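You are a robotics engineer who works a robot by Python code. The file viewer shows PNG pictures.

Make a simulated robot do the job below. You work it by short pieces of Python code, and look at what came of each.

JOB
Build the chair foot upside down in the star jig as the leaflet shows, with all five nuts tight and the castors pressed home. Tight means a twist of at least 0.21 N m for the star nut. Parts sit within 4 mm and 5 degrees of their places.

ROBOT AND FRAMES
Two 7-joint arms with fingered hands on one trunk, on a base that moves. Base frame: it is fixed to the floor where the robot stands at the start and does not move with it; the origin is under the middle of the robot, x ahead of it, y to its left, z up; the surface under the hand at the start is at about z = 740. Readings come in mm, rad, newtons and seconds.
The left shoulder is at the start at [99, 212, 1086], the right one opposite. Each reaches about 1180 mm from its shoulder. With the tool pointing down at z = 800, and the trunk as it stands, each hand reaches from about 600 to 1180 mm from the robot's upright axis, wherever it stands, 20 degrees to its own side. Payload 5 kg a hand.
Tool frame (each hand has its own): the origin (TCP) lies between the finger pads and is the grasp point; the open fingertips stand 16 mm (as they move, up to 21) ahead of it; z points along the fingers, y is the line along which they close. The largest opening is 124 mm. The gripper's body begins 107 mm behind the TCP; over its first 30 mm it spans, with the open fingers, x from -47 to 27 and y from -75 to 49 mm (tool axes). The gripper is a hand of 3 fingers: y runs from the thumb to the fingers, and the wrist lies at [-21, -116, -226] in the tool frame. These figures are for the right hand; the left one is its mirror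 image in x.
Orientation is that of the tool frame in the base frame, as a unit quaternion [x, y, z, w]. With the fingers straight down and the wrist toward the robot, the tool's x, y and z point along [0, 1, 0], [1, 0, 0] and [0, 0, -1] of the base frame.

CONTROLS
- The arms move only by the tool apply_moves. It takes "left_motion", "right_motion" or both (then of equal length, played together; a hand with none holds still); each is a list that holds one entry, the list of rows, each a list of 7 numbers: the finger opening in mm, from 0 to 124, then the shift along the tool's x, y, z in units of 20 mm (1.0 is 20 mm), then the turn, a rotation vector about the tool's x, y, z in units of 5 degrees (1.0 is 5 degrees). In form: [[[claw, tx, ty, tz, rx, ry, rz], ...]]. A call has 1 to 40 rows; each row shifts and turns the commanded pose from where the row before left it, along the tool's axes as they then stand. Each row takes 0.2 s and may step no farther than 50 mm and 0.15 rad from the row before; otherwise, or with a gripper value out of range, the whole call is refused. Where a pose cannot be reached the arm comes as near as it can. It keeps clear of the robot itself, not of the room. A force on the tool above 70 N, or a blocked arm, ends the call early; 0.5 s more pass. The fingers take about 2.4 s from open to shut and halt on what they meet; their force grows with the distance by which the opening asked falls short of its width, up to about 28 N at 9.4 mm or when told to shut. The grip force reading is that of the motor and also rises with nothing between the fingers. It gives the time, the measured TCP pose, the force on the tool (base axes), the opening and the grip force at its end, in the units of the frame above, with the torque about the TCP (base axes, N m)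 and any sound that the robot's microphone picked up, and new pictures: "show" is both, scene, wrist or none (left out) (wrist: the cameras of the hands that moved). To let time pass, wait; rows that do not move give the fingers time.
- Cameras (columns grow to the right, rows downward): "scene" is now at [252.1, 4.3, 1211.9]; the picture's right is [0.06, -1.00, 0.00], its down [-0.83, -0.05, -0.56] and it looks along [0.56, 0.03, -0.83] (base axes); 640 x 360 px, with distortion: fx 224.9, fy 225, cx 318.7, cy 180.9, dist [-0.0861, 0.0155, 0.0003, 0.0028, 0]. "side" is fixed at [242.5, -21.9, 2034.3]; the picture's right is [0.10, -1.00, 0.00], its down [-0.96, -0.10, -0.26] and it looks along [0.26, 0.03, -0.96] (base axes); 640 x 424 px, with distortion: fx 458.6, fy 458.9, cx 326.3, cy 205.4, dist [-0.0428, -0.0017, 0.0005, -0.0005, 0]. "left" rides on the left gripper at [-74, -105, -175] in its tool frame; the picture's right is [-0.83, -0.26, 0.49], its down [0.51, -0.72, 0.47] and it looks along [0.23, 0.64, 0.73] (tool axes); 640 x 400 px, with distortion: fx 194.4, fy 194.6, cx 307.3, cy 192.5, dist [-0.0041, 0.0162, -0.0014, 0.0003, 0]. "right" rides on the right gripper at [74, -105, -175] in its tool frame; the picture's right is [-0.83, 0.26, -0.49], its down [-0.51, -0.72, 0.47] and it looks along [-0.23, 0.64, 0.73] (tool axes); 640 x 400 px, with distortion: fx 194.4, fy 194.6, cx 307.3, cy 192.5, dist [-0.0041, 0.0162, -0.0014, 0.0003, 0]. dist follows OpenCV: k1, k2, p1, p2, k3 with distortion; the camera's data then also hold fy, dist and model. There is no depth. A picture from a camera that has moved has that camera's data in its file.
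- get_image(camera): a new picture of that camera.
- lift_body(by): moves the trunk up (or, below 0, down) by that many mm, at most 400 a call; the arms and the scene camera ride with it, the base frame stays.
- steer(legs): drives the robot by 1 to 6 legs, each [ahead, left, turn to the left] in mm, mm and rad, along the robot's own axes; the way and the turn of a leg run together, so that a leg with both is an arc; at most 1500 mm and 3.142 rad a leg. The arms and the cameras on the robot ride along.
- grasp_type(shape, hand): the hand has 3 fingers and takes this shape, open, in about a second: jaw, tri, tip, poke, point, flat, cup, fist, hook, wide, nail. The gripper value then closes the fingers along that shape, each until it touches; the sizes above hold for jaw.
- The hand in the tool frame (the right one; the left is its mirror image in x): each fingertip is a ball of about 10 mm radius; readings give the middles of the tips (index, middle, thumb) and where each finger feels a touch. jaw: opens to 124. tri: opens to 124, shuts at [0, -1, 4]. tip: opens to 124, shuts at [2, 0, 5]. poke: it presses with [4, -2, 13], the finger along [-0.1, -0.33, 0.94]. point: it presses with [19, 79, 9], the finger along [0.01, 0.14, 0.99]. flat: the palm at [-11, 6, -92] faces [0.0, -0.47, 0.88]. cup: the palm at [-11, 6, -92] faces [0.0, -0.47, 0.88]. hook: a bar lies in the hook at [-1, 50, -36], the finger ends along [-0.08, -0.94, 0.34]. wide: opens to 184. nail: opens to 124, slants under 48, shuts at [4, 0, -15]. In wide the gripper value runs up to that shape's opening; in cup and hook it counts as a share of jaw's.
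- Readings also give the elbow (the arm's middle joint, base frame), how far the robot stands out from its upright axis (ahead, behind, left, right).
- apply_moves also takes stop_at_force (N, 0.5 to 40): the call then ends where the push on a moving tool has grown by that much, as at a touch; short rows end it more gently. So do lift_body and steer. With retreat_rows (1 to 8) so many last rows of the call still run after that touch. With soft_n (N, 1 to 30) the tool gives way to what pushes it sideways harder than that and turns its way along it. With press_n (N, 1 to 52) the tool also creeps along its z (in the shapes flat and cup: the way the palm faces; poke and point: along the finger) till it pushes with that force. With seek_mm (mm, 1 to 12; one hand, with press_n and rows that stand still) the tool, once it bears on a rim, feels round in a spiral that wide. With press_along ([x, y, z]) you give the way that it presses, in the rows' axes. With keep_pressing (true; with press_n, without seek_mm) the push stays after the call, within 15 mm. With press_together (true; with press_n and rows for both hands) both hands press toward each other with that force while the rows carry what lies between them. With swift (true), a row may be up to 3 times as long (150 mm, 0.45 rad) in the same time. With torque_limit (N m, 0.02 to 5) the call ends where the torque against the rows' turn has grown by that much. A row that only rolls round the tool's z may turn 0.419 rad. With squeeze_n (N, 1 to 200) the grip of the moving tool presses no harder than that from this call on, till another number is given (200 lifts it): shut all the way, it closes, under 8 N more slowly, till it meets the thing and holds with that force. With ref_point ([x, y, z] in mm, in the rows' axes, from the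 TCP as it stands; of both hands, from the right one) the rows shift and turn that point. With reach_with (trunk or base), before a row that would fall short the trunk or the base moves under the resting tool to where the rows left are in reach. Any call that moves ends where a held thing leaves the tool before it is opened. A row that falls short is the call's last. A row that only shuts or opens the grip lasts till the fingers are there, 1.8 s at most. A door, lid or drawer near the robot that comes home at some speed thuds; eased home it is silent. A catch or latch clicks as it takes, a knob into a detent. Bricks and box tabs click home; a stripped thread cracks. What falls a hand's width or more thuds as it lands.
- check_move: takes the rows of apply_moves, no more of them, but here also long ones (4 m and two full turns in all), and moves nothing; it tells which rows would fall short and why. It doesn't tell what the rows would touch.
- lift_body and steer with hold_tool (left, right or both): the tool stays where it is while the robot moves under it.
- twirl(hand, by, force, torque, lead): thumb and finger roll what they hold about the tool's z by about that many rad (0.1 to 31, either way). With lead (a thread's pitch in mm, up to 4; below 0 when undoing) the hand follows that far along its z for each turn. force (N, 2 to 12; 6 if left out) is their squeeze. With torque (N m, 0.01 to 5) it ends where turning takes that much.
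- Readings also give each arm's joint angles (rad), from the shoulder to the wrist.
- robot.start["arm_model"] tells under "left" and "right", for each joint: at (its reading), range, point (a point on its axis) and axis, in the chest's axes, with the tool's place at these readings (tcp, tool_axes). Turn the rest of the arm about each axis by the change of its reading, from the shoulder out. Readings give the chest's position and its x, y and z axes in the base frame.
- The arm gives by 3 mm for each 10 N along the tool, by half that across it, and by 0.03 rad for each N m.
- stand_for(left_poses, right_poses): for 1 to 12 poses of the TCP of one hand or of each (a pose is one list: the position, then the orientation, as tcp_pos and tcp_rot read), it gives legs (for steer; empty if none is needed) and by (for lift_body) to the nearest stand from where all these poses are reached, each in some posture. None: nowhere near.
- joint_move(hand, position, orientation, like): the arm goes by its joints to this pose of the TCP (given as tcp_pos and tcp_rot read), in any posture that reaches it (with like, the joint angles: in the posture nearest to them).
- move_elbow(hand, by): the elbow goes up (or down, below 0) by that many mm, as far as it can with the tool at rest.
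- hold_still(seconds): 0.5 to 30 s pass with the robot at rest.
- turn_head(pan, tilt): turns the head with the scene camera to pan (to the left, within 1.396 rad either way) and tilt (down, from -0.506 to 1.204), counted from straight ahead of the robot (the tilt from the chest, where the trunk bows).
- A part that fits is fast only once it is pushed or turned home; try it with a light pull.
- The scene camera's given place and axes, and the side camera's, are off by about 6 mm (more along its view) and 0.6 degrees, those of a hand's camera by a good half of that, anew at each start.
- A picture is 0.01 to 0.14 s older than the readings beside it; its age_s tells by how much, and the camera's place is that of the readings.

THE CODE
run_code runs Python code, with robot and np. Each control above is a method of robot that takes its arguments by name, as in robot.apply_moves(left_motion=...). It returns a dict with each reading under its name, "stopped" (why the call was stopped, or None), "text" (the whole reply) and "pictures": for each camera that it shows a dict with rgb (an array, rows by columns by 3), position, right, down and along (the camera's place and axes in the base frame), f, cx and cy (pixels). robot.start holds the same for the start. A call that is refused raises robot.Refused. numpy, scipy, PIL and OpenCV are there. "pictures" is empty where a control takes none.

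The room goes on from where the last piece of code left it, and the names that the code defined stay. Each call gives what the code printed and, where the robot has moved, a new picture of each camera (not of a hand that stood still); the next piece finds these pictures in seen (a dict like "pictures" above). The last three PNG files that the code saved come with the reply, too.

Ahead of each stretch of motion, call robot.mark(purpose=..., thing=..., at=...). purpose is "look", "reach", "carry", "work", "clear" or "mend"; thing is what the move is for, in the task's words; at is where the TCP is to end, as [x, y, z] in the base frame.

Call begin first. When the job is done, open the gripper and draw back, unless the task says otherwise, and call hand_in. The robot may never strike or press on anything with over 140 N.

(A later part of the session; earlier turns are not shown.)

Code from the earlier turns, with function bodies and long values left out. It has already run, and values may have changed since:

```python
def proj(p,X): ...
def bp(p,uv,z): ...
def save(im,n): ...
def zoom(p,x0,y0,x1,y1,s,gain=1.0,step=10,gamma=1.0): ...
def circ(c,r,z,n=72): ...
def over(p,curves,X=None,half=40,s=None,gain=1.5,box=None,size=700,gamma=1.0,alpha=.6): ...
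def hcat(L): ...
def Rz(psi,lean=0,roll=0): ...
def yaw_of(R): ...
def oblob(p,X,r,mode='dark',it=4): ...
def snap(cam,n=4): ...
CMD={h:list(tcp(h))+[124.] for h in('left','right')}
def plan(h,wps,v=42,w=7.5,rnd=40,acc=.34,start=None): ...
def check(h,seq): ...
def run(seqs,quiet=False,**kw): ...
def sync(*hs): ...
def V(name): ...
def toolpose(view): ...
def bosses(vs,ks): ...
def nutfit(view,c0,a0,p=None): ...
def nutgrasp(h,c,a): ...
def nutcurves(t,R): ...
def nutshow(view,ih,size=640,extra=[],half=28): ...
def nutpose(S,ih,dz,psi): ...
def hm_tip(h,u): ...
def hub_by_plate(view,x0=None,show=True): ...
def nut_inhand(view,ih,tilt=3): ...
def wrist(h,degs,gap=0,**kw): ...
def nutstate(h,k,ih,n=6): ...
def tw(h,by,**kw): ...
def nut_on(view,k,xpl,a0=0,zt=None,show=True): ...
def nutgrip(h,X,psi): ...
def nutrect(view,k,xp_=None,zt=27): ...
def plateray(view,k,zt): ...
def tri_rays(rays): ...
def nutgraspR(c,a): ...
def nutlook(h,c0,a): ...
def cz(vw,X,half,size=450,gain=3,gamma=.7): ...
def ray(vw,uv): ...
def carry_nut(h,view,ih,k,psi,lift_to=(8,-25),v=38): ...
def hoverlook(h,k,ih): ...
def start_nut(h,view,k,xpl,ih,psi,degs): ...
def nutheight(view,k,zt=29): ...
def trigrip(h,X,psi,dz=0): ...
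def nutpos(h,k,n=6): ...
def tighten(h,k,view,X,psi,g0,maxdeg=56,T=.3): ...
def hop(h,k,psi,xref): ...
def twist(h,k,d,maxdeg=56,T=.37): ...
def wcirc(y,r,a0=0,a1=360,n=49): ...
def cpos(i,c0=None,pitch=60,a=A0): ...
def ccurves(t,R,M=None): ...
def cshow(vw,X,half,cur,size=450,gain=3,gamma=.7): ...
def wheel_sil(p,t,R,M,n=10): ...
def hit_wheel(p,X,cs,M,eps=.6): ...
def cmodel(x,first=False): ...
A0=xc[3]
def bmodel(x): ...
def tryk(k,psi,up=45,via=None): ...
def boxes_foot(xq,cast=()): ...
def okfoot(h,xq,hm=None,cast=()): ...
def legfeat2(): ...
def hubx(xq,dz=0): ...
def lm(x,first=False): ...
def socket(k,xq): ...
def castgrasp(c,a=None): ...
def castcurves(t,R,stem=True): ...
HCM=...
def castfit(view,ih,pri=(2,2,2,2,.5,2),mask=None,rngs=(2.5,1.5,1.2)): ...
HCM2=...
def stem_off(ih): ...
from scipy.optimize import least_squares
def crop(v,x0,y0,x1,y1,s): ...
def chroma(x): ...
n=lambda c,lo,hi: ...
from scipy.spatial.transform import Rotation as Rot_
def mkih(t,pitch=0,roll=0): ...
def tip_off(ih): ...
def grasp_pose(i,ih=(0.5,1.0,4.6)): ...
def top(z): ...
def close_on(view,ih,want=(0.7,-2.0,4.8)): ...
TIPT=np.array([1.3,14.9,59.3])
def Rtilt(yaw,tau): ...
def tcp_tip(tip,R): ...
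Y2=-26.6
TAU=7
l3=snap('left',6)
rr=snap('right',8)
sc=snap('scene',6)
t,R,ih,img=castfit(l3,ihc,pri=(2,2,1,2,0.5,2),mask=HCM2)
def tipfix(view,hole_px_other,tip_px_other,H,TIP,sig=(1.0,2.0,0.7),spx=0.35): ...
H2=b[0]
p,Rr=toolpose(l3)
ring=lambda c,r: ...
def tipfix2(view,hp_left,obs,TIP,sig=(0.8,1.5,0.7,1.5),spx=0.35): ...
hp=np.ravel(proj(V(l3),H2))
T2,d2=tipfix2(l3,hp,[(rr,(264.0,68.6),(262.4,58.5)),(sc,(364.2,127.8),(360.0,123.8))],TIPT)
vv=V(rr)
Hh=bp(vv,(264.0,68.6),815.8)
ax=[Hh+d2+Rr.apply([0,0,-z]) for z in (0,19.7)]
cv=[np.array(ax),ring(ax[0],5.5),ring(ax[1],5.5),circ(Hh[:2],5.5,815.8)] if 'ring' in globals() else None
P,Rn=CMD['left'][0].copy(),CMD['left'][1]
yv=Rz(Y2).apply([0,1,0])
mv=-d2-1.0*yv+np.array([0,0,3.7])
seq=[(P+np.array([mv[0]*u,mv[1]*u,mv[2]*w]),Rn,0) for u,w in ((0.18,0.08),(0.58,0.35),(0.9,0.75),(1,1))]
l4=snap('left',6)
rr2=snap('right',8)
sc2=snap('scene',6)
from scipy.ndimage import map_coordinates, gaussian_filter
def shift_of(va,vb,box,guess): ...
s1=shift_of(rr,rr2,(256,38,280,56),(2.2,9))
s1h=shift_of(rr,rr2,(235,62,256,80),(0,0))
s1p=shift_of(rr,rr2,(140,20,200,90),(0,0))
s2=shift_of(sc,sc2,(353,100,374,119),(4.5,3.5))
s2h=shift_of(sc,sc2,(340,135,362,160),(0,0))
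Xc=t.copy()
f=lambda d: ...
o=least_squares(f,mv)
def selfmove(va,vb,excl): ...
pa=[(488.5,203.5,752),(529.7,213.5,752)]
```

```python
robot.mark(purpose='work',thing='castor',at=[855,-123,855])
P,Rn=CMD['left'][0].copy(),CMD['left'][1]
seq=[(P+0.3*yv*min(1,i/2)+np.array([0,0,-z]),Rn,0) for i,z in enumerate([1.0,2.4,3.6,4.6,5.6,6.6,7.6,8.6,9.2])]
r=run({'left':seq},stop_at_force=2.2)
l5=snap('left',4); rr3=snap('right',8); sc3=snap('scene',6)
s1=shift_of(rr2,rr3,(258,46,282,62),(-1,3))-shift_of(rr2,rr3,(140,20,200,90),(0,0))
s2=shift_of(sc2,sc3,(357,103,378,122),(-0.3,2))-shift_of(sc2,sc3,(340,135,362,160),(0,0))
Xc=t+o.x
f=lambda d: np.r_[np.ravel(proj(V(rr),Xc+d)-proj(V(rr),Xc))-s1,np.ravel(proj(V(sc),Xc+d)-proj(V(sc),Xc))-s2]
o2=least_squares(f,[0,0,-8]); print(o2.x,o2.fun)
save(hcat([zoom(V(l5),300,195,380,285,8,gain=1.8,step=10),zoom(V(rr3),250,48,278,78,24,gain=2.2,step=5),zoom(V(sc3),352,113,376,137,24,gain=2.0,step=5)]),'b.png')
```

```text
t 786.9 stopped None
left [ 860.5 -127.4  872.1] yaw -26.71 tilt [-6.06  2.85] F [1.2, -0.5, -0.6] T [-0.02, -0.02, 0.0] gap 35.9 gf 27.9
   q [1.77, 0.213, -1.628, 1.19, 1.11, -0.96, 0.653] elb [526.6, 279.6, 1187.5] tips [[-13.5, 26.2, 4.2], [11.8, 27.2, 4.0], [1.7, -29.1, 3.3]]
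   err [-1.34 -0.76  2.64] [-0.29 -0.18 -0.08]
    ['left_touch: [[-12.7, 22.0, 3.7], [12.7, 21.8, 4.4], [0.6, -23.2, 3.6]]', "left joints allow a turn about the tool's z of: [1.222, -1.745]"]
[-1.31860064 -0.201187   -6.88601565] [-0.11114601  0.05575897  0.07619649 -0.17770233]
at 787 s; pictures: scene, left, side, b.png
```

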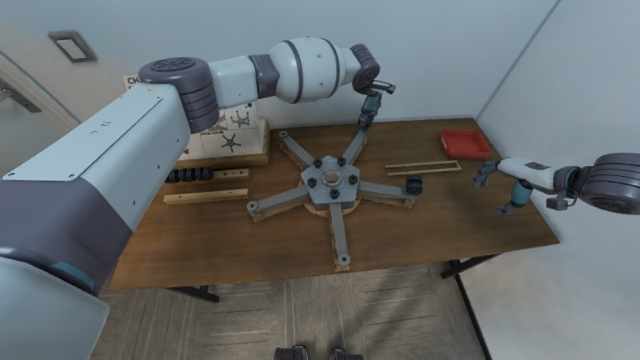

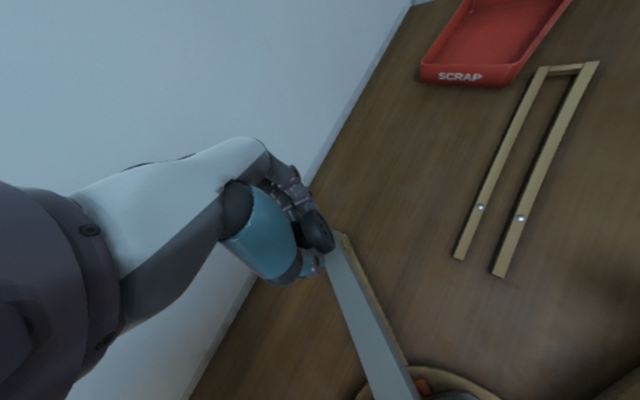

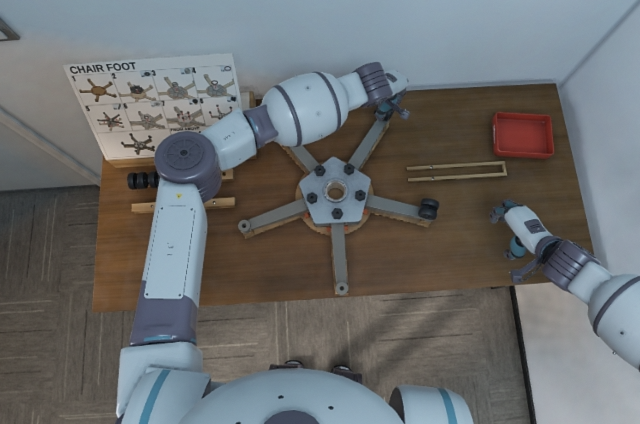

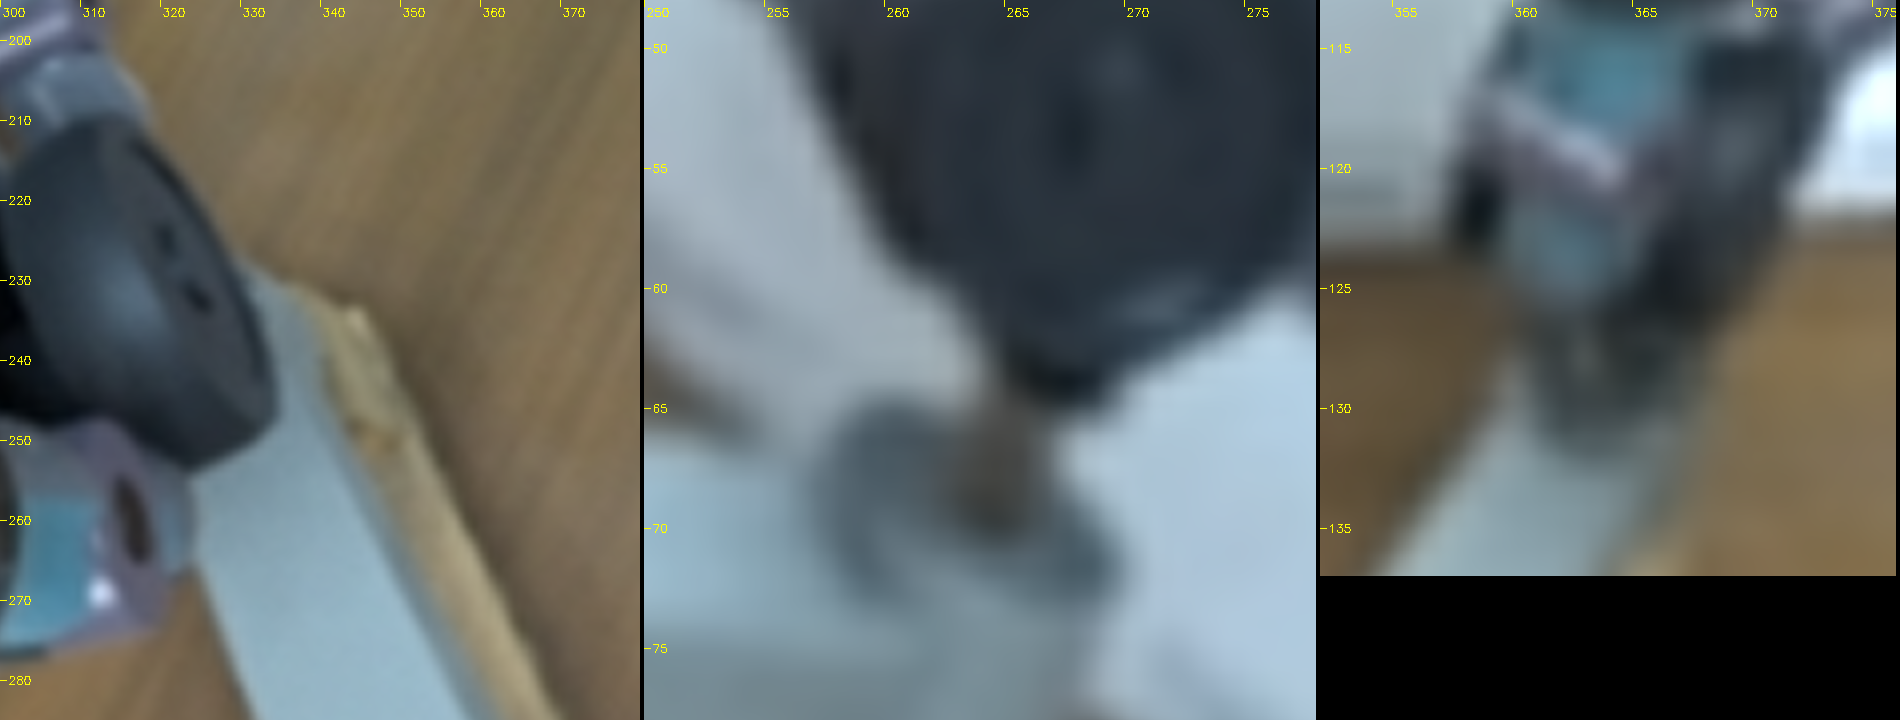

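```python
t4,R4,ih4,img4=castfit(l4,ih,pri=(2,2,2,2,0.5,2),mask=HCM2)
t5,R5,ih5,img5=castfit(l5,ih,pri=(2,2,2,2,0.5,2),mask=HCM2)
print(t4,t5, shift_of(l4,l5,(302,214,330,246),(0,0)))
save(hcat([img4,img5]),'a.png')
print(shift_of(rr2,rr3,(262,56,273,63),(-1,3)))
```

```text
efit n 29 med 0.11 out 0 x [ 0.16  0.08 -0.16 -0.01  0.   -0.13] sd [0.66 0.46 1.46 0.44 0.5  0.47]
castor in tool [ 1.84 -2.55  5.64] turn [ 0.   0.1 -1.1]
efit n 30 med 0.09 out 0 x [-0.46 -0.01 -0.9  -0.02  0.   -1.35] sd [0.7  0.49 1.57 0.45 0.5  0.46]
castor in tool [ 1.74 -3.17  6.38] turn [0.  0.1 0.1]
[ 858.64376888 -123.86776788  876.48601999] [ 858.12191726 -123.42935756  866.55864339] [0.28600799 0.10863764]
[-1.01373146  3.13229469]
at 787 s; pictures: a.png
```

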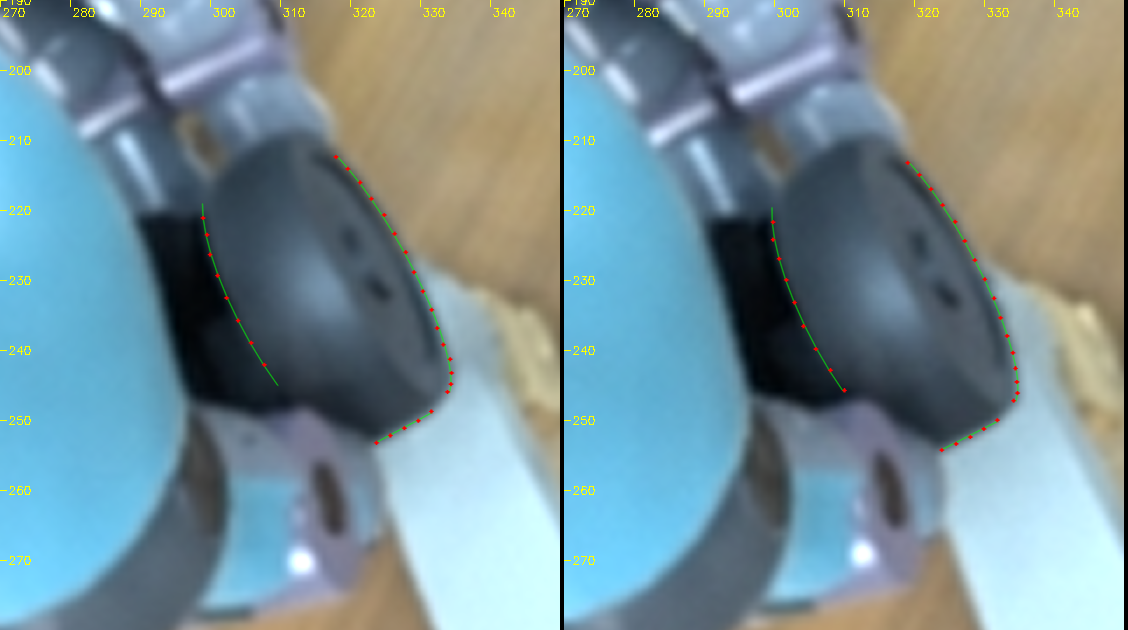

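```python
def push_home(lean,depth,stop=7):
    P,Rn=CMD['left'][0].copy(),CMD['left'][1]
    tip=P+Rn.apply(TIPT)
    us=(0.15,0.45,0.78,1,1,1,1,1,1,1,1); 
    zs=np.r_[0.3,0.9,1.8,3.0,np.linspace(3.0,depth-2.2,6)[1:],depth-1.0,depth]
    seq=[]
    for u,z in zip(us,zs):
        Ru=Rn*Rot_.from_rotvec(np.radians([-lean*u,0,0]))
        seq.append((tip-np.array([0,0,z])-Ru.apply(TIPT),Ru,0))
    return run({'left':seq},stop_at_force=stop)
r=push_home(5.5,18.5)
l6=snap('left',4); rr4=snap('right',8); sc4=snap('scene',6)
t6,R6,ih6,img6=castfit(l6,ih5,pri=(2,2,2,2,0.5,2),mask=HCM2); print(t6)
save(hcat([img6,zoom(V(rr4),245,45,285,85,16,gain=2.2,step=5)]),'b.png')
```

```text
t 789.2 stopped stopped in row 9 (left hand): the force on the tool changed by as much as was asked; the commanded pose now lies on the row's line, as far along as the tool got
left [ 854.1 -124.8  864. ] yaw -26.50 tilt [-1.54  0.53] F [2.4, -0.5, 0.0] T [0.05, 0.05, -0.02] gap 35.5 gf 27.9
   q [1.758, 0.262, -1.649, 1.285, 0.988, -0.894, 0.766] elb [519.5, 301.4, 1180.8] tips [[-13.0, 27.3, 5.0], [11.8, 27.2, 4.0], [1.7, -29.1, 3.3]]
   err [-2.57 -0.74 14.04] [-0.14  0.2   0.1 ]
    ['left_touch: [[-12.7, 21.7, 3.6], [12.4, 22.0, 3.8], [0.2, -24.7, 2.8]]', "left joints allow a turn about the tool's z of: [1.396, -1.92]", "stopped in row 9 (left hand): the force on the tool changed by as much as was asked; the commanded pose now lies on the row's line, as far along as the tool got"]
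efit n 31 med 0.12 out 0 x [ 1.19  0.6  -1.59 -0.52  0.   -0.14] sd [0.77 0.54 1.69 0.48 0.5  0.49]
castor in tool [ 2.34 -1.98  7.97] turn [ 0.  -0.4  0.2]
[ 855.42614629 -122.16428165  856.0959637 ]
at 789 s; pictures: scene, left, side, b.png
```

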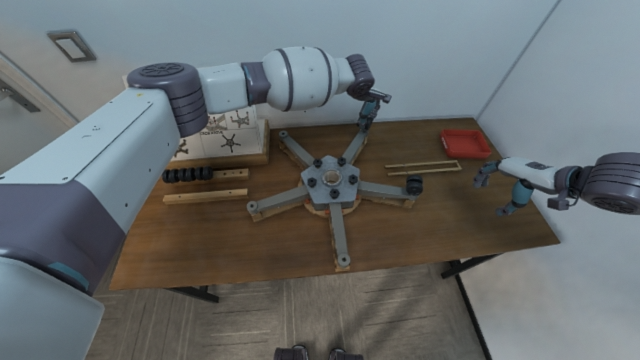

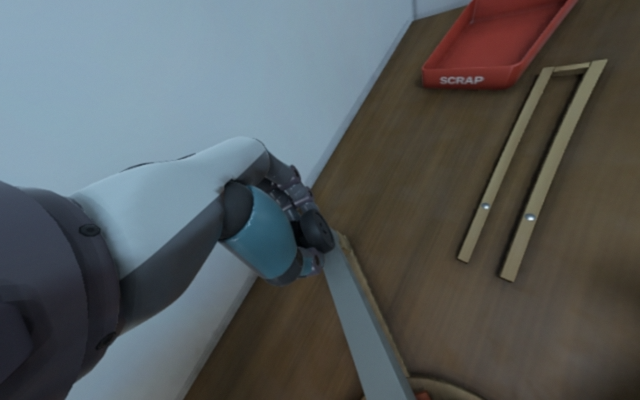

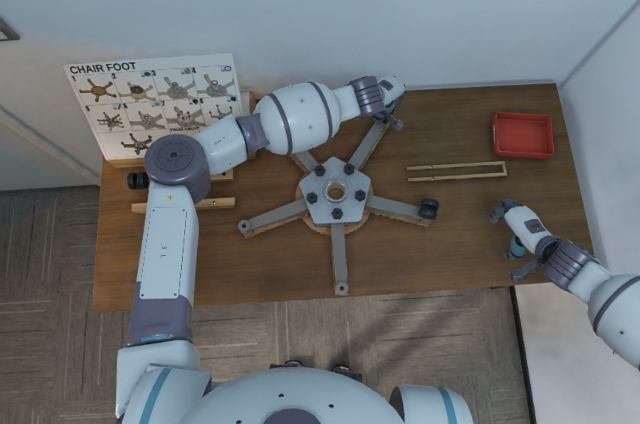

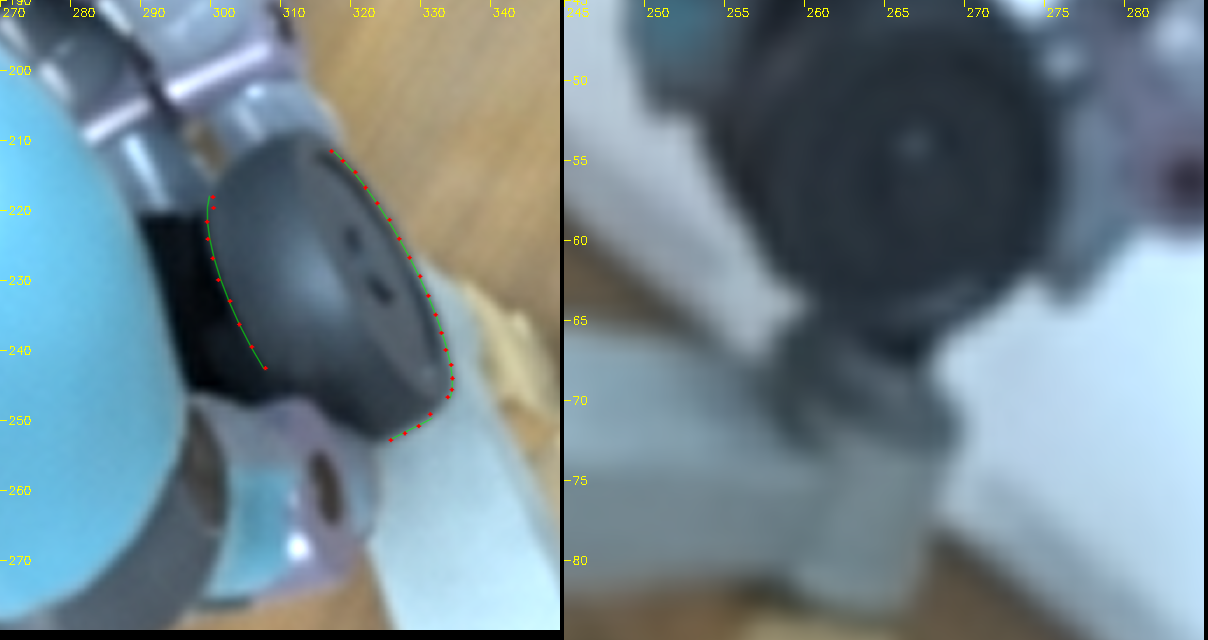

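```python
sync('left'); CMD['left'][2]=0
P,Rn=CMD['left'][0].copy(),CMD['left'][1]
dn=Rn.inv().apply([0,0,-1.])
seq=[(P+1.3*yv*u,Rn,0) for u in (0.4,0.8,1,1,1,1)]
r=run({'left':seq},press_n=9,press_along=list(map(float,dn)))
l7=snap('left',4); rr5=snap('right',8)
t7,R7,ih7,img7=castfit(l7,ih5,pri=(2,2,2,2,0.5,2),mask=HCM2); print(t7)
save(hcat([img7,zoom(V(rr5),245,45,285,85,16,gain=2.2,step=5)]),'b.png')
```

```text
t 790.6 stopped None
left [ 854.1 -124.9  863.5] yaw -26.50 tilt [-1.54  0.53] F [0.4, 1.4, 7.8] T [0.07, 0.11, 0.0] gap 35.6 gf 27.8
   q [1.754, 0.26, -1.648, 1.281, 0.988, -0.892, 0.763] elb [520.2, 299.2, 1175.7] tips [[-13.0, 27.3, 5.0], [11.8, 27.2, 4.0], [-0.4, -29.6, 2.9]]
   err [-1.16  0.48 -0.5 ] [0. 0. 0.]
    ['left_touch: [[-12.9, 22.0, 3.6], [11.9, 22.5, 4.4], [0.0, -24.3, 2.4]]', "left joints allow a turn about the tool's z of: [1.396, -1.92]"]
efit n 31 med 0.13 out 0 x [ 1.05  0.24 -0.89 -0.42 -0.    0.09] sd [0.71 0.48 1.5  0.44 0.5  0.48]
castor in tool [ 1.98 -2.12  7.27] turn [ 0.  -0.3 -0. ]
[ 854.67244029 -122.23312034  856.78374836]
at 791 s; pictures: scene, side, b.png
```

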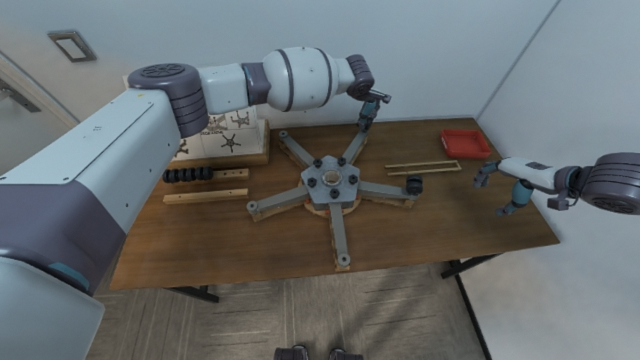

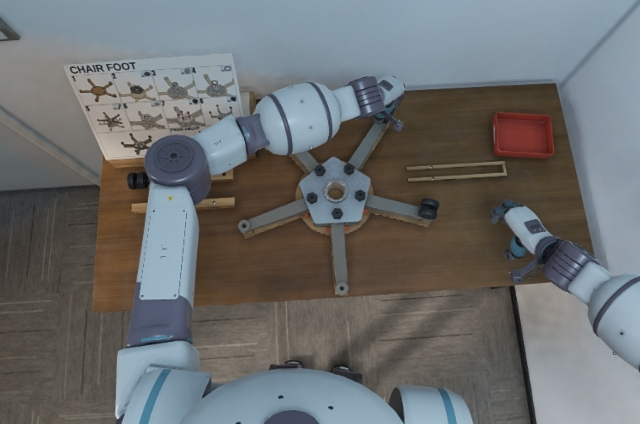

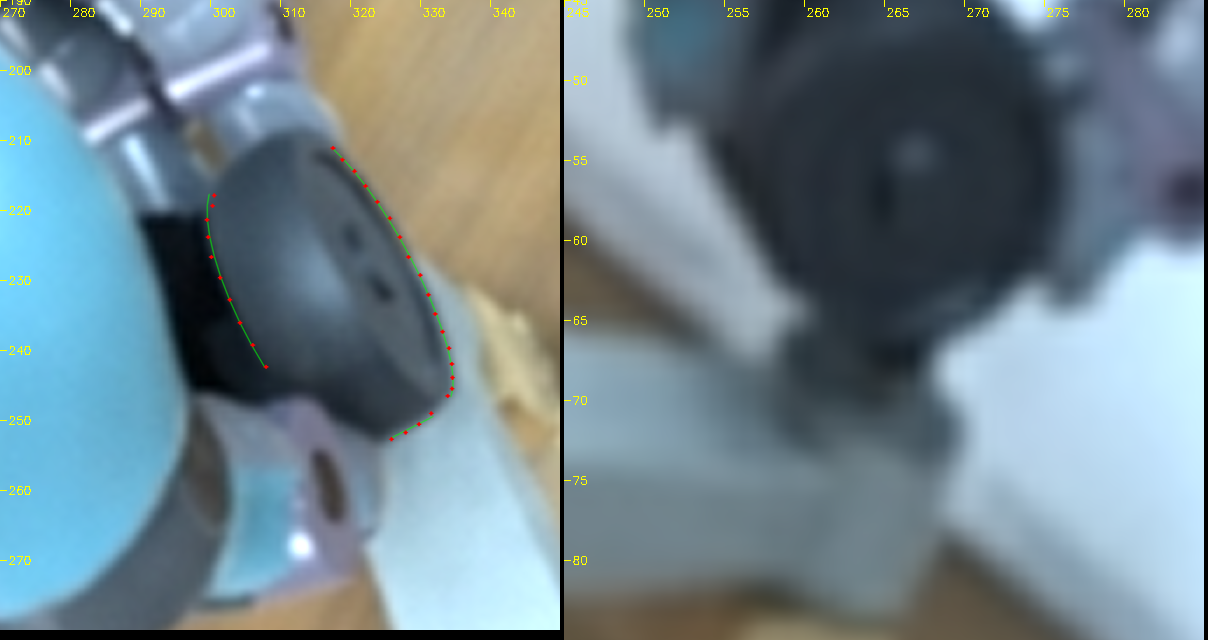

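```python
sync('left'); CMD['left'][2]=0
P,Rn=CMD['left'][0].copy(),CMD['left'][1]
pt=np.array([1.3,14.9,53.]); piv=P+Rn.apply(pt)
seq=[]
for u in (0.3,0.7,1,1,1,1,1):
    Ru=Rn*Rot_.from_rotvec(np.radians([2.5*u,0,0])); seq.append((piv-Ru.apply(pt),Ru,0))
dn=Ru.inv().apply([0,0,-1.])
r=run({'left':seq},press_n=9,press_along=list(map(float,dn)))
l8=snap('left',4); rr6=snap('right',8)
t8,R8,ih8,img8=castfit(l8,ih5,pri=(2,2,2,2,0.5,2),mask=HCM2); print(t8)
save(hcat([img8,zoom(V(rr6),245,45,285,85,16,gain=2.2,step=5)]),'b.png')
```

```text
t 792.3 stopped None
left [ 856.8 -125.   855.6] yaw -26.60 tilt [-3.54  1.59] F [1.0, 1.3, 9.1] T [0.1, 0.22, 0.01] gap 35.6 gf 28.1
   q [1.749, 0.234, -1.642, 1.227, 1.037, -0.908, 0.71] elb [520.7, 287.7, 1176.6] tips [[-13.0, 27.3, 5.0], [11.8, 27.2, 4.0], [-0.4, -29.6, 2.9]]
   err [ 0.6   0.94 -8.43] [-0.06 -0.24 -0.09]
    ['left_touch: [[-13.0, 22.6, 4.3], [12.6, 21.9, 4.4], [-0.6, -23.6, 3.3]]', "left joints allow a turn about the tool's z of: [1.396, -1.745]", 'heard: snap']
efit n 30 med 0.09 out 0 x [ 1.07 -0.07 -0.81 -0.41 -0.    0.89] sd [0.68 0.47 1.48 0.43 0.5  0.48]
castor in tool [ 1.67 -2.09  7.19] turn [ 0.  -0.3 -0.8]
[ 858.65371013 -122.84312039  849.47733399]
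at 792 s; pictures: scene, left, side, b.png
```

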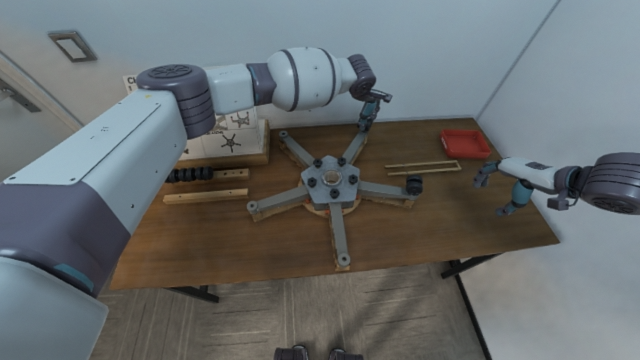

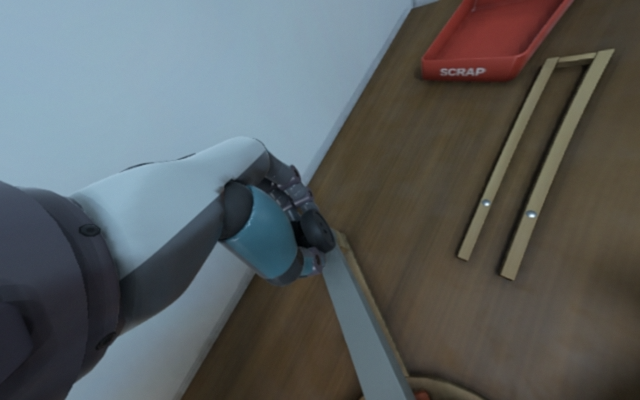

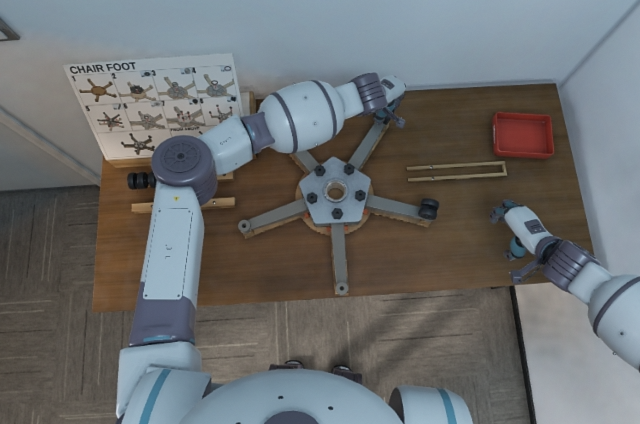

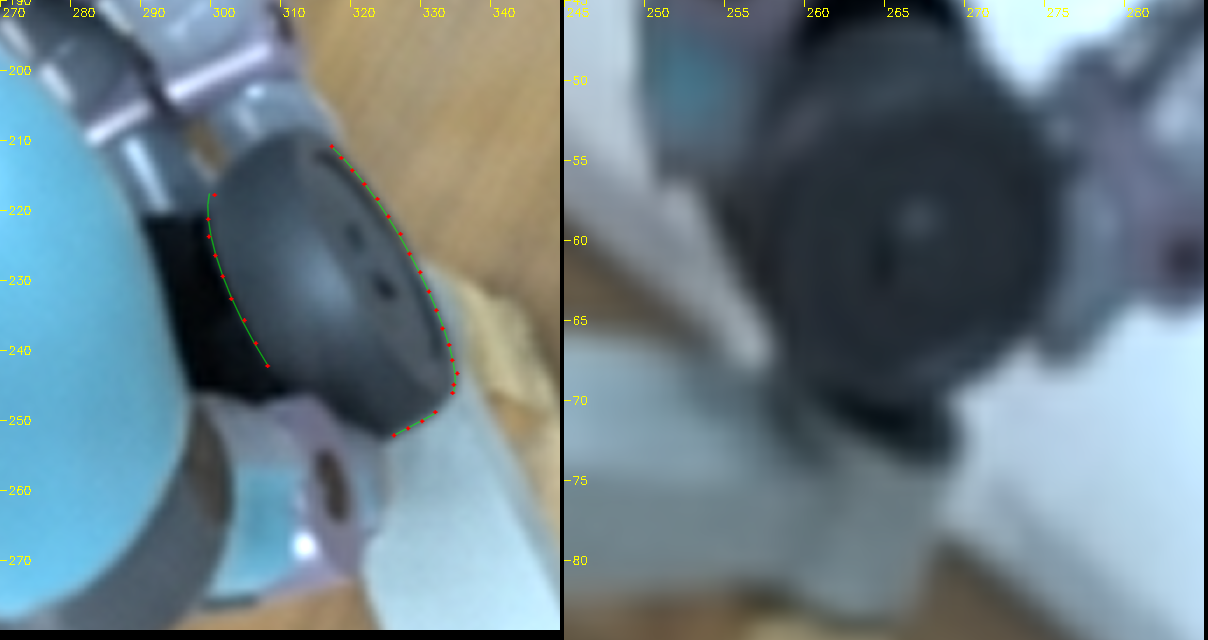

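```python
def release(gap=66,up=2.5):
    sync('left'); CMD['left'][2]=0
    P,Rn=CMD['left'][0].copy(),CMD['left'][1]
    robot.mark(purpose='clear',thing='castor',at=[round(float(P[0])),round(float(P[1])),900])
    r=run({'left':[(P+np.array([0,0,up]),Rn,gap)]})
    sync('left'); CMD['left'][2]=gap
    return CMD['left'][0].copy(),CMD['left'][1]
P,Rn=release()
G,RG=grasp_pose(2,ih=(1.0,1.0,4.6)); print(G)
seq=plan('left',[((P[0],P[1],900),Rz(-26),66,25),((P[0]-25,P[1]+45,908),Rz(-23),66),((648,235,890),Rz(0),62),((G[0]+4,G[1]-50,870),Rz(7),60),((G[0],G[1],853),RG,60,25),(G,RG,60,14)],rnd=30)
for p,R,g in seq: print(np.round(p,1), round(yaw_of(R),1), round(g,1))
print(check('left',seq))
```

```text
t 792.9 stopped None
left [ 856.8 -125.4  855.3] yaw -26.60 tilt [-3.54  1.59] F [1.1, -0.6, 4.6] T [0.08, 0.12, -0.01] gap 39.9 gf 0.1
   q [1.749, 0.234, -1.641, 1.229, 1.033, -0.909, 0.712] elb [520.9, 288.1, 1172.8] tips [[-12.3, 28.8, 5.6], [12.1, 28.6, 5.0], [0.2, -31.7, 3.0]]
   err [ 0.  -0.4 -2.8] [0. 0. 0.]
    ['left_touch: [[-12.5, 21.4, 3.8], [12.0, 21.8, 3.9], [-0.3, -25.3, 2.1]]', "left joints allow a turn about the tool's z of: [1.396, -1.745]"]
[623.67230045 437.63027957 803.48003217]
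[ 856.8 -125.4  862.1] -26.5 66.0
[ 856.6 -125.1  882.4] -26.2 66.0
[ 849.3 -111.8  901.3] -25.2 66.0
[831.6 -80.4 906.6] -23.1 66.0
[811.  -44.8 906. ] -20.4 65.5
[790.4  -9.3 903.9] -17.8 65.1
[769.7  26.2 901.9] -15.2 64.6
[749.   61.7 899.9] -12.6 64.2
[728.3  97.2 897.9] -10.1 63.7
[707.6 132.7 895.8] -7.5 63.3
[687.  168.1 893.8] -4.9 62.8
[666.3 203.6 891.8] -2.3 62.4
[649.2 240.8 888.9] 0.2 61.9
[641.9 280.9 884. ] 2.1 61.4
[636.5 321.3 878.7] 4.0 60.9
[631.2 360.9 873.5] 5.8 60.3
[627.8 389.8 868.1] 7.1 60.0
[625.6 413.2 861.3] 8.2 60.0
[624.2 430.6 849.9] 9.3 60.0
[623.8 436.6 837.7] 9.4 60.0
[623.7 437.6 824. ] 9.4 60.0
[623.7 437.6 810.3] 9.4 60.0
[623.7 437.6 803.5] 9.4 60.0
every row is in reach
left fingertips at the last pose, as now bent (base frame): [[657.0, 429.0, 795.0], [653.0, 454.0, 795.0], [595.0, 433.0, 797.0]]
at 793 s; pictures: scene, left, side
```

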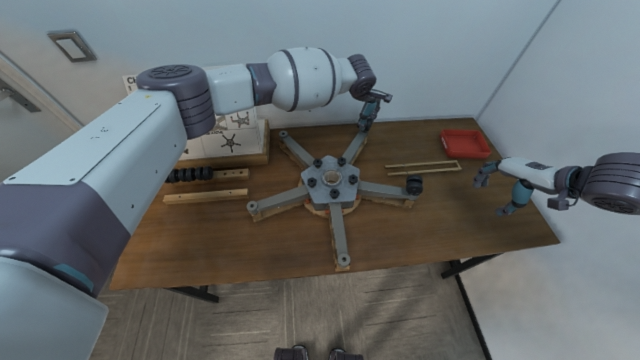

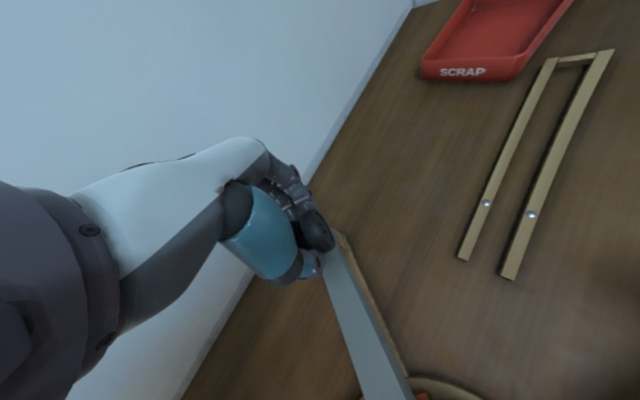

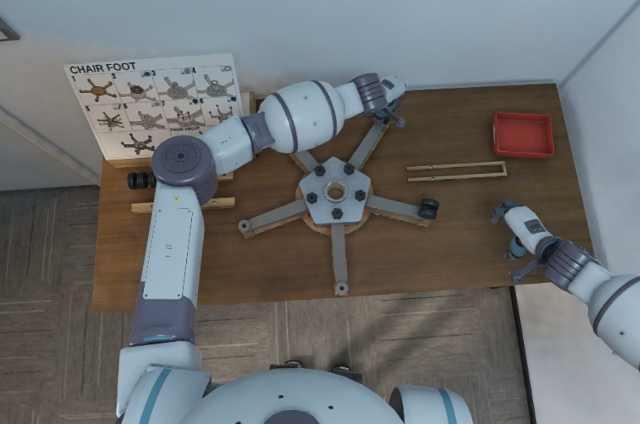

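```python
r=run({'left':[(P.copy(),Rn,66)]})
assert r['left_finger_gap']>60
sync('left'); CMD['left'][2]=66
P,Rn=CMD['left'][0].copy(),CMD['left'][1]
seq=plan('left',[((P[0],P[1],902),Rz(-26),66,25),((P[0]-25,P[1]+45,909),Rz(-23),66),((648,235,890),Rz(0),62),((G[0]+4,G[1]-50,870),Rz(7),60),((G[0],G[1],853),RG,60,25),(G,RG,60,14)],rnd=30)
robot.mark(purpose='reach',thing='castor',at=[float(x) for x in np.round(G)])
r=run({'left':seq})
l=snap('left',6); rr=snap('right',6); sd=snap('side',6)
t,R,ih,img=castfit(l,mkih((1.0,1.0,4.6)),pri=(2,2,1,2,0.5,2),mask=HCM); print(t,cpos(2))
save(hcat([img,zoom(V(rr),245,45,285,85,15,gain=2.2,step=5)]),'a.png')
def rackhole(vw,i):
    b=oblob(V(vw),np.array(cpos(i))+Rz(A0).apply([-1.5,15,34.4]),6.0)
    p,Rr=toolpose(vw); return Rr.inv().apply(b[0]-p)
print(rackhole(l,1),rackhole(l,0),stem_off(ih))
bosses(sd,[0,3,4])
```

```text
t 793.9 stopped None
left [ 857.1 -127.2  851.7] yaw -26.76 tilt [-3.53  1.59] F [0.3, -0.1, 0.0] T [0.02, 0.0, -0.01] gap 66.0 gf 0.1
   q [1.745, 0.236, -1.642, 1.23, 1.028, -0.906, 0.716] elb [520.9, 290.6, 1172.3] tips [[-11.9, 43.1, 4.9], [11.8, 41.5, 4.7], [0.5, -43.9, 4.1]]
   err [ 0.3 -1.8 -3.6] [-0.01  0.   -0.16]
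    ["left joints allow a turn about the tool's z of: [1.396, -1.745]"]
t 799.0 stopped None
left [626.  438.5 804.3] yaw 9.49 tilt [ 0.09 -0.07] F [-0.3, 0.1, 0.6] T [0.03, 0.02, 0.0] gap 60.7 gf 0.1
   q [1.562, 1.36, -1.689, 1.99, 0.574, -0.81, 1.271] elb [183.3, 673.5, 1222.8] tips [[-12.3, 39.3, 4.2], [11.9, 39.9, 5.8], [-0.3, -41.2, 4.1]]
   err [2.33 0.87 0.82] [-0.07 -0.09  0.09]
    ["left joints allow a turn about the tool's z of: [0.524, -2.094]"]
efit n 36 med 0.19 out 2 x [-2.51 -1.01 -0.6  -0.24  0.   -0.43] sd [0.49 0.34 1.01 0.4  0.5  0.53]
castor in tool [-0.01 -1.51  5.2 ] turn [ 0.  -0.2  0.4]
[625.43089305 439.6356339  799.64888501] [624.49543578 438.78025706 798.88003217]
[-60.20370359  14.97338329  40.42777534] [-120.33962387   14.63461011   40.46763826] [-0.27844745 15.08569406 39.59950834]
boss 0 off [-1.   0.7] 10.6
boss 3 off [ 1.9 -0.8] 10.5
boss 4 off [-1.6 -1.4] 10.3
at 799 s; pictures: scene, left, side, a.png
```

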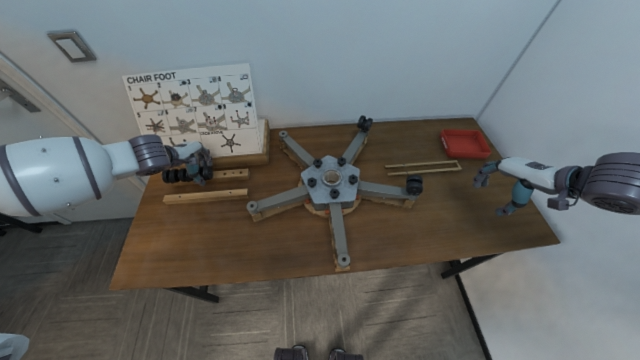

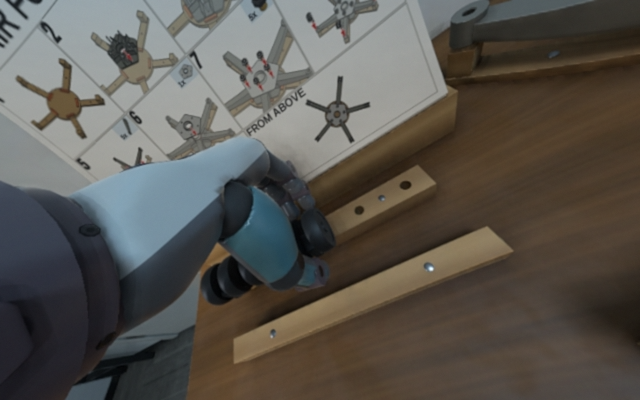

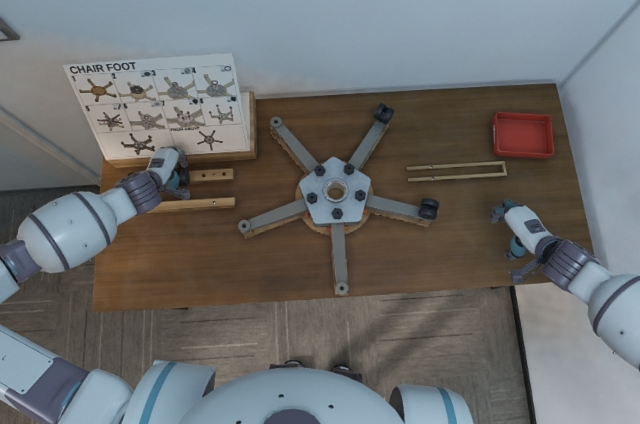

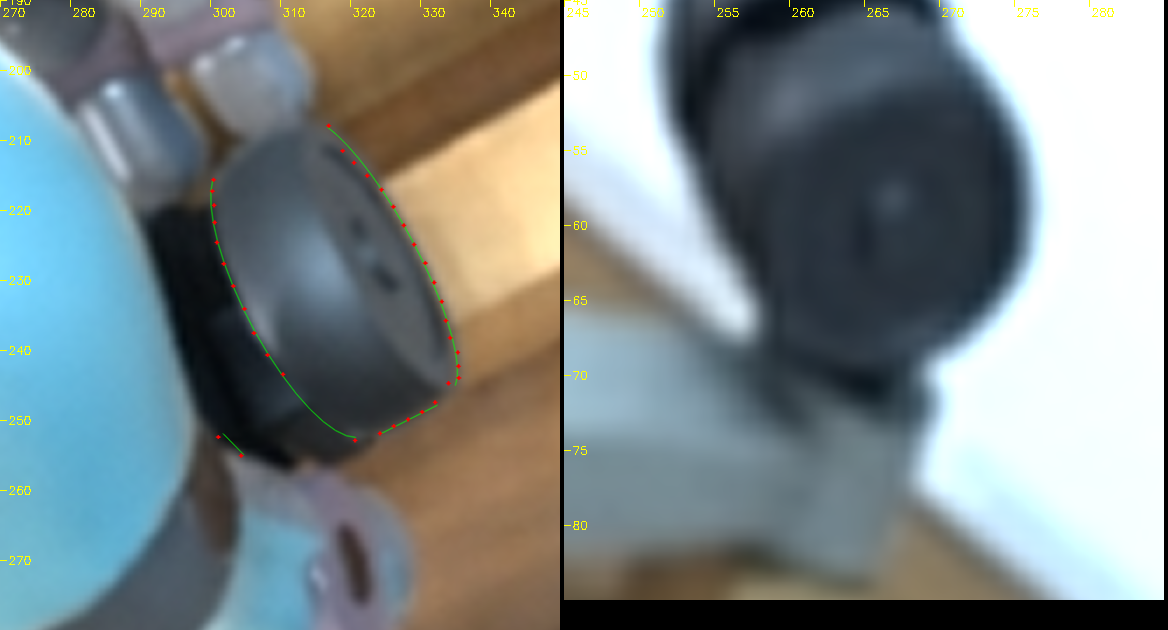

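```python
r=close_on(l,ih,want=(0.7,-1.7,4.8))
l2=snap('left',5)
t,R,ihc,img=castfit(l2,mkih((0.7,-1.7,4.8)),pri=(2,2,1,2,0.5,2),mask=HCM2); print(t)
h1=rackhole(l2,1); print(h1,rackhole(l2,0),stem_off(ihc))
save(hcat([img,zoom(V(l2),280,190,360,290,7,gain=2.4,step=10)]),'a.png')
S0=np.array([360.,-51.,815.8]); Y0=-125
def carry_plan(S,Y,mids):
    Rl=Rtilt(Y,TAU); Pl=tcp_tip(S+Rz(Y).apply([20,-2,-12]),Rl)
    P,Rn=CMD['left'][0].copy(),CMD['left'][1]
    lift=[(P+np.array([0,0,z]),Rn,0) for z in (3,9,17,26)]
    seq=lift+plan('left',[(P+np.array([0,-3,52]),Rn,0,25)]+mids(Pl)+[(Pl,Rl,0,22)],start=lift[-1])
    for p,R,g in seq: print(np.round(p,1), round(yaw_of(R),1), round(g,1), np.round(p+R.apply(TIPT),0))
    print(check('left',seq)); return seq
seq=carry_plan(S0,Y0,lambda Pl:[((590,300,895),Rz(-15),0),((Pl[0]+30,Pl[1]+35,895),Rtilt(Y0+8,5),0)])
```

```text
vsync [0.9 1.4 0.6] [ 0.05  0.02 -0.1 ]
t 800.7 stopped None
left [624.4 437.9 804.8] yaw 9.49 tilt [ 0.09 -0.07] F [0.5, -0.2, 0.1] T [0.01, -0.05, 0.0] gap 39.9 gf 28.5
   q [1.56, 1.358, -1.689, 1.99, 0.572, -0.812, 1.272] elb [183.3, 673.5, 1222.8] tips [[-11.8, 30.5, 4.5], [11.5, 30.8, 3.2], [0.1, -28.5, 2.5]]
   err [-2.82 -1.32  0.35] [-0.07 -0.09  0.09]
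    ['left_touch: [[-11.3, 24.1, 4.3], [11.8, 24.0, 3.0], [0.2, -21.4, 3.8]]', "left joints allow a turn about the tool's z of: [0.524, -2.094]"]
efit n 29 med 0.10 out 0 x [ 1.09 -0.18 -0.51  0.76 -0.    0.41] sd [0.51 0.36 1.11 0.38 0.5  0.52]
castor in tool [ 0.52 -0.61  5.31] turn [-0.   0.8 -0.4]
[624.63579689 436.61982862 797.90687582]
[-59.44595114  14.64209721  38.92883478] [-119.63928685   14.05212189   39.12743653] [ 1.09567034 15.98664556 39.70547224]
[627.2 439.2 807.5] 9.4 0 [642. 443. 748.]
[627.2 439.2 813.5] 9.4 0 [642. 443. 754.]
[627.2 439.2 821.5] 9.4 0 [642. 443. 762.]
[627.2 439.2 830.5] 9.4 0 [642. 443. 771.]
[627.2 438.4 837.4] 9.4 0.0 [642. 442. 778.]
[625.2 429.3 854.5] 9.4 0.0 [640. 433. 795.]
[619.5 407.8 864.3] 4.4 0.0 [634. 410. 805.]
[609.1 369.9 875.2] -2.5 0.0 [624. 371. 816.]
[598.5 331.3 886.1] -9.4 0.0 [613. 330. 827.]
[585.6 295.8 893. ] -16.5 0.0 [600. 293. 834.]
[574.3 272.2 894.9] -23.9 0.0 [588. 268. 836.]
[561.3 249.  895. ] -31.3 0.0 [574. 243. 836.]
[548.3 225.8 895. ] -38.7 0.0 [560. 219. 835.]
[535.3 202.6 895. ] -46.1 0.0 [546. 195. 835.]
[522.3 179.5 895. ] -53.5 0.0 [532. 170. 835.]
[509.2 156.3 895. ] -60.9 0.0 [518. 147. 835.]
[496.2 133.1 895. ] -68.3 0.0 [503. 123. 835.]
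[483.2 109.9 895. ] -75.7 0.0 [488.  99. 835.]
[470.2  86.8 895. ] -83.1 0.0 [474.  76. 835.]
[457.2  63.6 895. ] -90.6 0.0 [459.  53. 835.]
[444.1  40.4 895. ] -98.0 0.0 [445.  30. 835.]
[431.1  17.2 895. ] -105.4 0.0 [430.   7. 835.]
[419.1  -3.3 894.7] -112.5 0.0 [417. -13. 834.]
[410.7 -16.4 894.1] -117.3 0.0 [407. -26. 834.]
[397.9 -33.9 892.2] -120.4 0.0 [395. -42. 832.]
[385.3 -48.6 889.5] -123.8 0.0 [382. -56. 829.]
[380.8 -53.9 888.5] -125.0 0.0 [378. -61. 828.]
every row is in reach
left fingertips at the last pose, as now bent (base frame): [[351.0, -73.0, 879.0], [370.0, -87.0, 880.0], [395.0, -31.0, 888.0]]
at 801 s; pictures: scene, left, side, a.png
```

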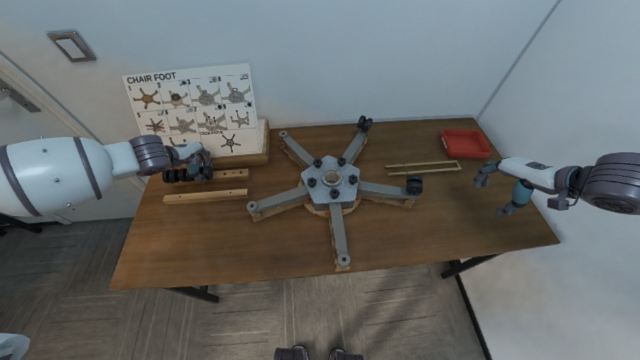

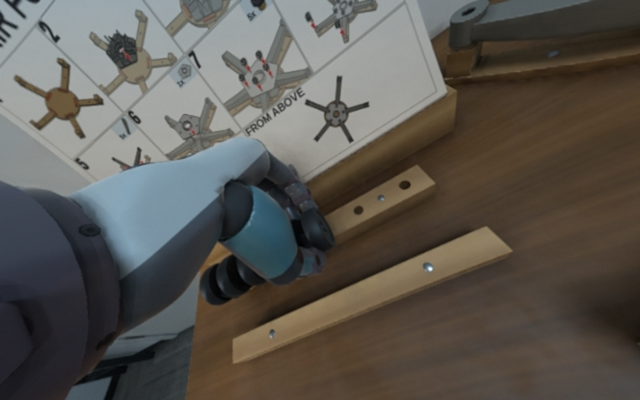

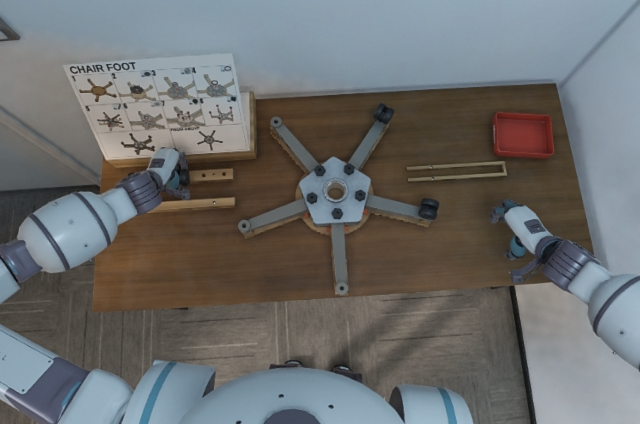

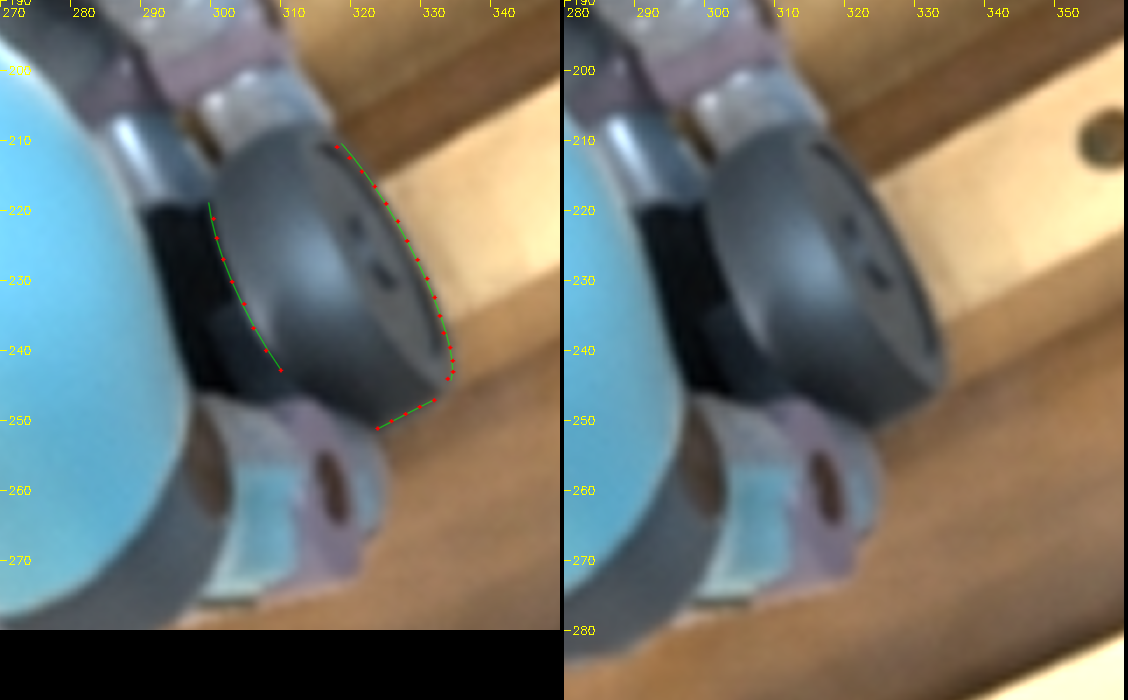

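```python
TIPT=np.array([0.7,14.7,59.3])
robot.mark(purpose='carry',thing='castor',at=[370,-37,855])
r=run({'left':seq})
l3=snap('left',6); sc=snap('scene',6)
t,R,ih,img=castfit(l3,ihc,pri=(2,2,1,2,0.5,2),mask=HCM2); print(t)
b=oblob(V(l3),S0,5.5); print(b, np.ravel(proj(V(l3),b[0])))
p,Rr=toolpose(l3); d=p+Rr.apply(TIPT)-b[0]; print(p,d,Rz(Y0).inv().apply(d))
w=np.ravel(proj(V(sc),S0)).astype(int)
save(hcat([img,zoom(V(l3),300,195,380,285,7,gain=1.8,step=10),zoom(V(sc),w[0]-25,w[1]-30,w[0]+25,w[1]+20,12,gain=2.0,step=5)]),'a.png')
```

```text
t 806.7 stopped None
left [378.  -54.9 888. ] yaw -124.74 tilt [3.69 5.68] F [-0.3, -0.8, -1.1] T [0.01, 0.0, -0.02] gap 39.2 gf 28.2
   q [1.845, 0.56, -1.838, 2.243, 1.555, -0.92, -0.569] elb [478.4, 437.9, 1218.3] tips [[-11.4, 30.3, 4.9], [12.4, 30.2, 4.5], [-1.2, -28.8, 2.7]]
   err [-2.8  -1.01 -0.47] [-0.06  0.29  0.28]
    ['left_touch: [[-11.8, 24.1, 3.9], [11.9, 23.4, 2.7], [-0.8, -21.8, 2.8]]', "left joints allow a turn about the tool's z of: [3.142, -1.047]"]
efit n 29 med 0.10 out 0 x [-0.97 -0.8   0.19  0.03  0.    0.04] sd [0.46 0.29 0.95 0.36 0.5  0.46]
castor in tool [-0.29 -1.58  5.13] turn [-0.   0.8 -0.4]
[378.35913235 -52.04893147 882.54648412]
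(array([358.6308644 , -49.87192862, 815.8       ]), np.float64(7.863313257857742), np.float32(25.839397)) [337.66492881 232.91955596]
[377.37012225 -54.02190986 887.44989931] [ 14.82290068 -10.53173542  11.01158337] [ 18.18296466   0.12502605 -11.01158337]
at 807 s; pictures: scene, left, side, a.png
```

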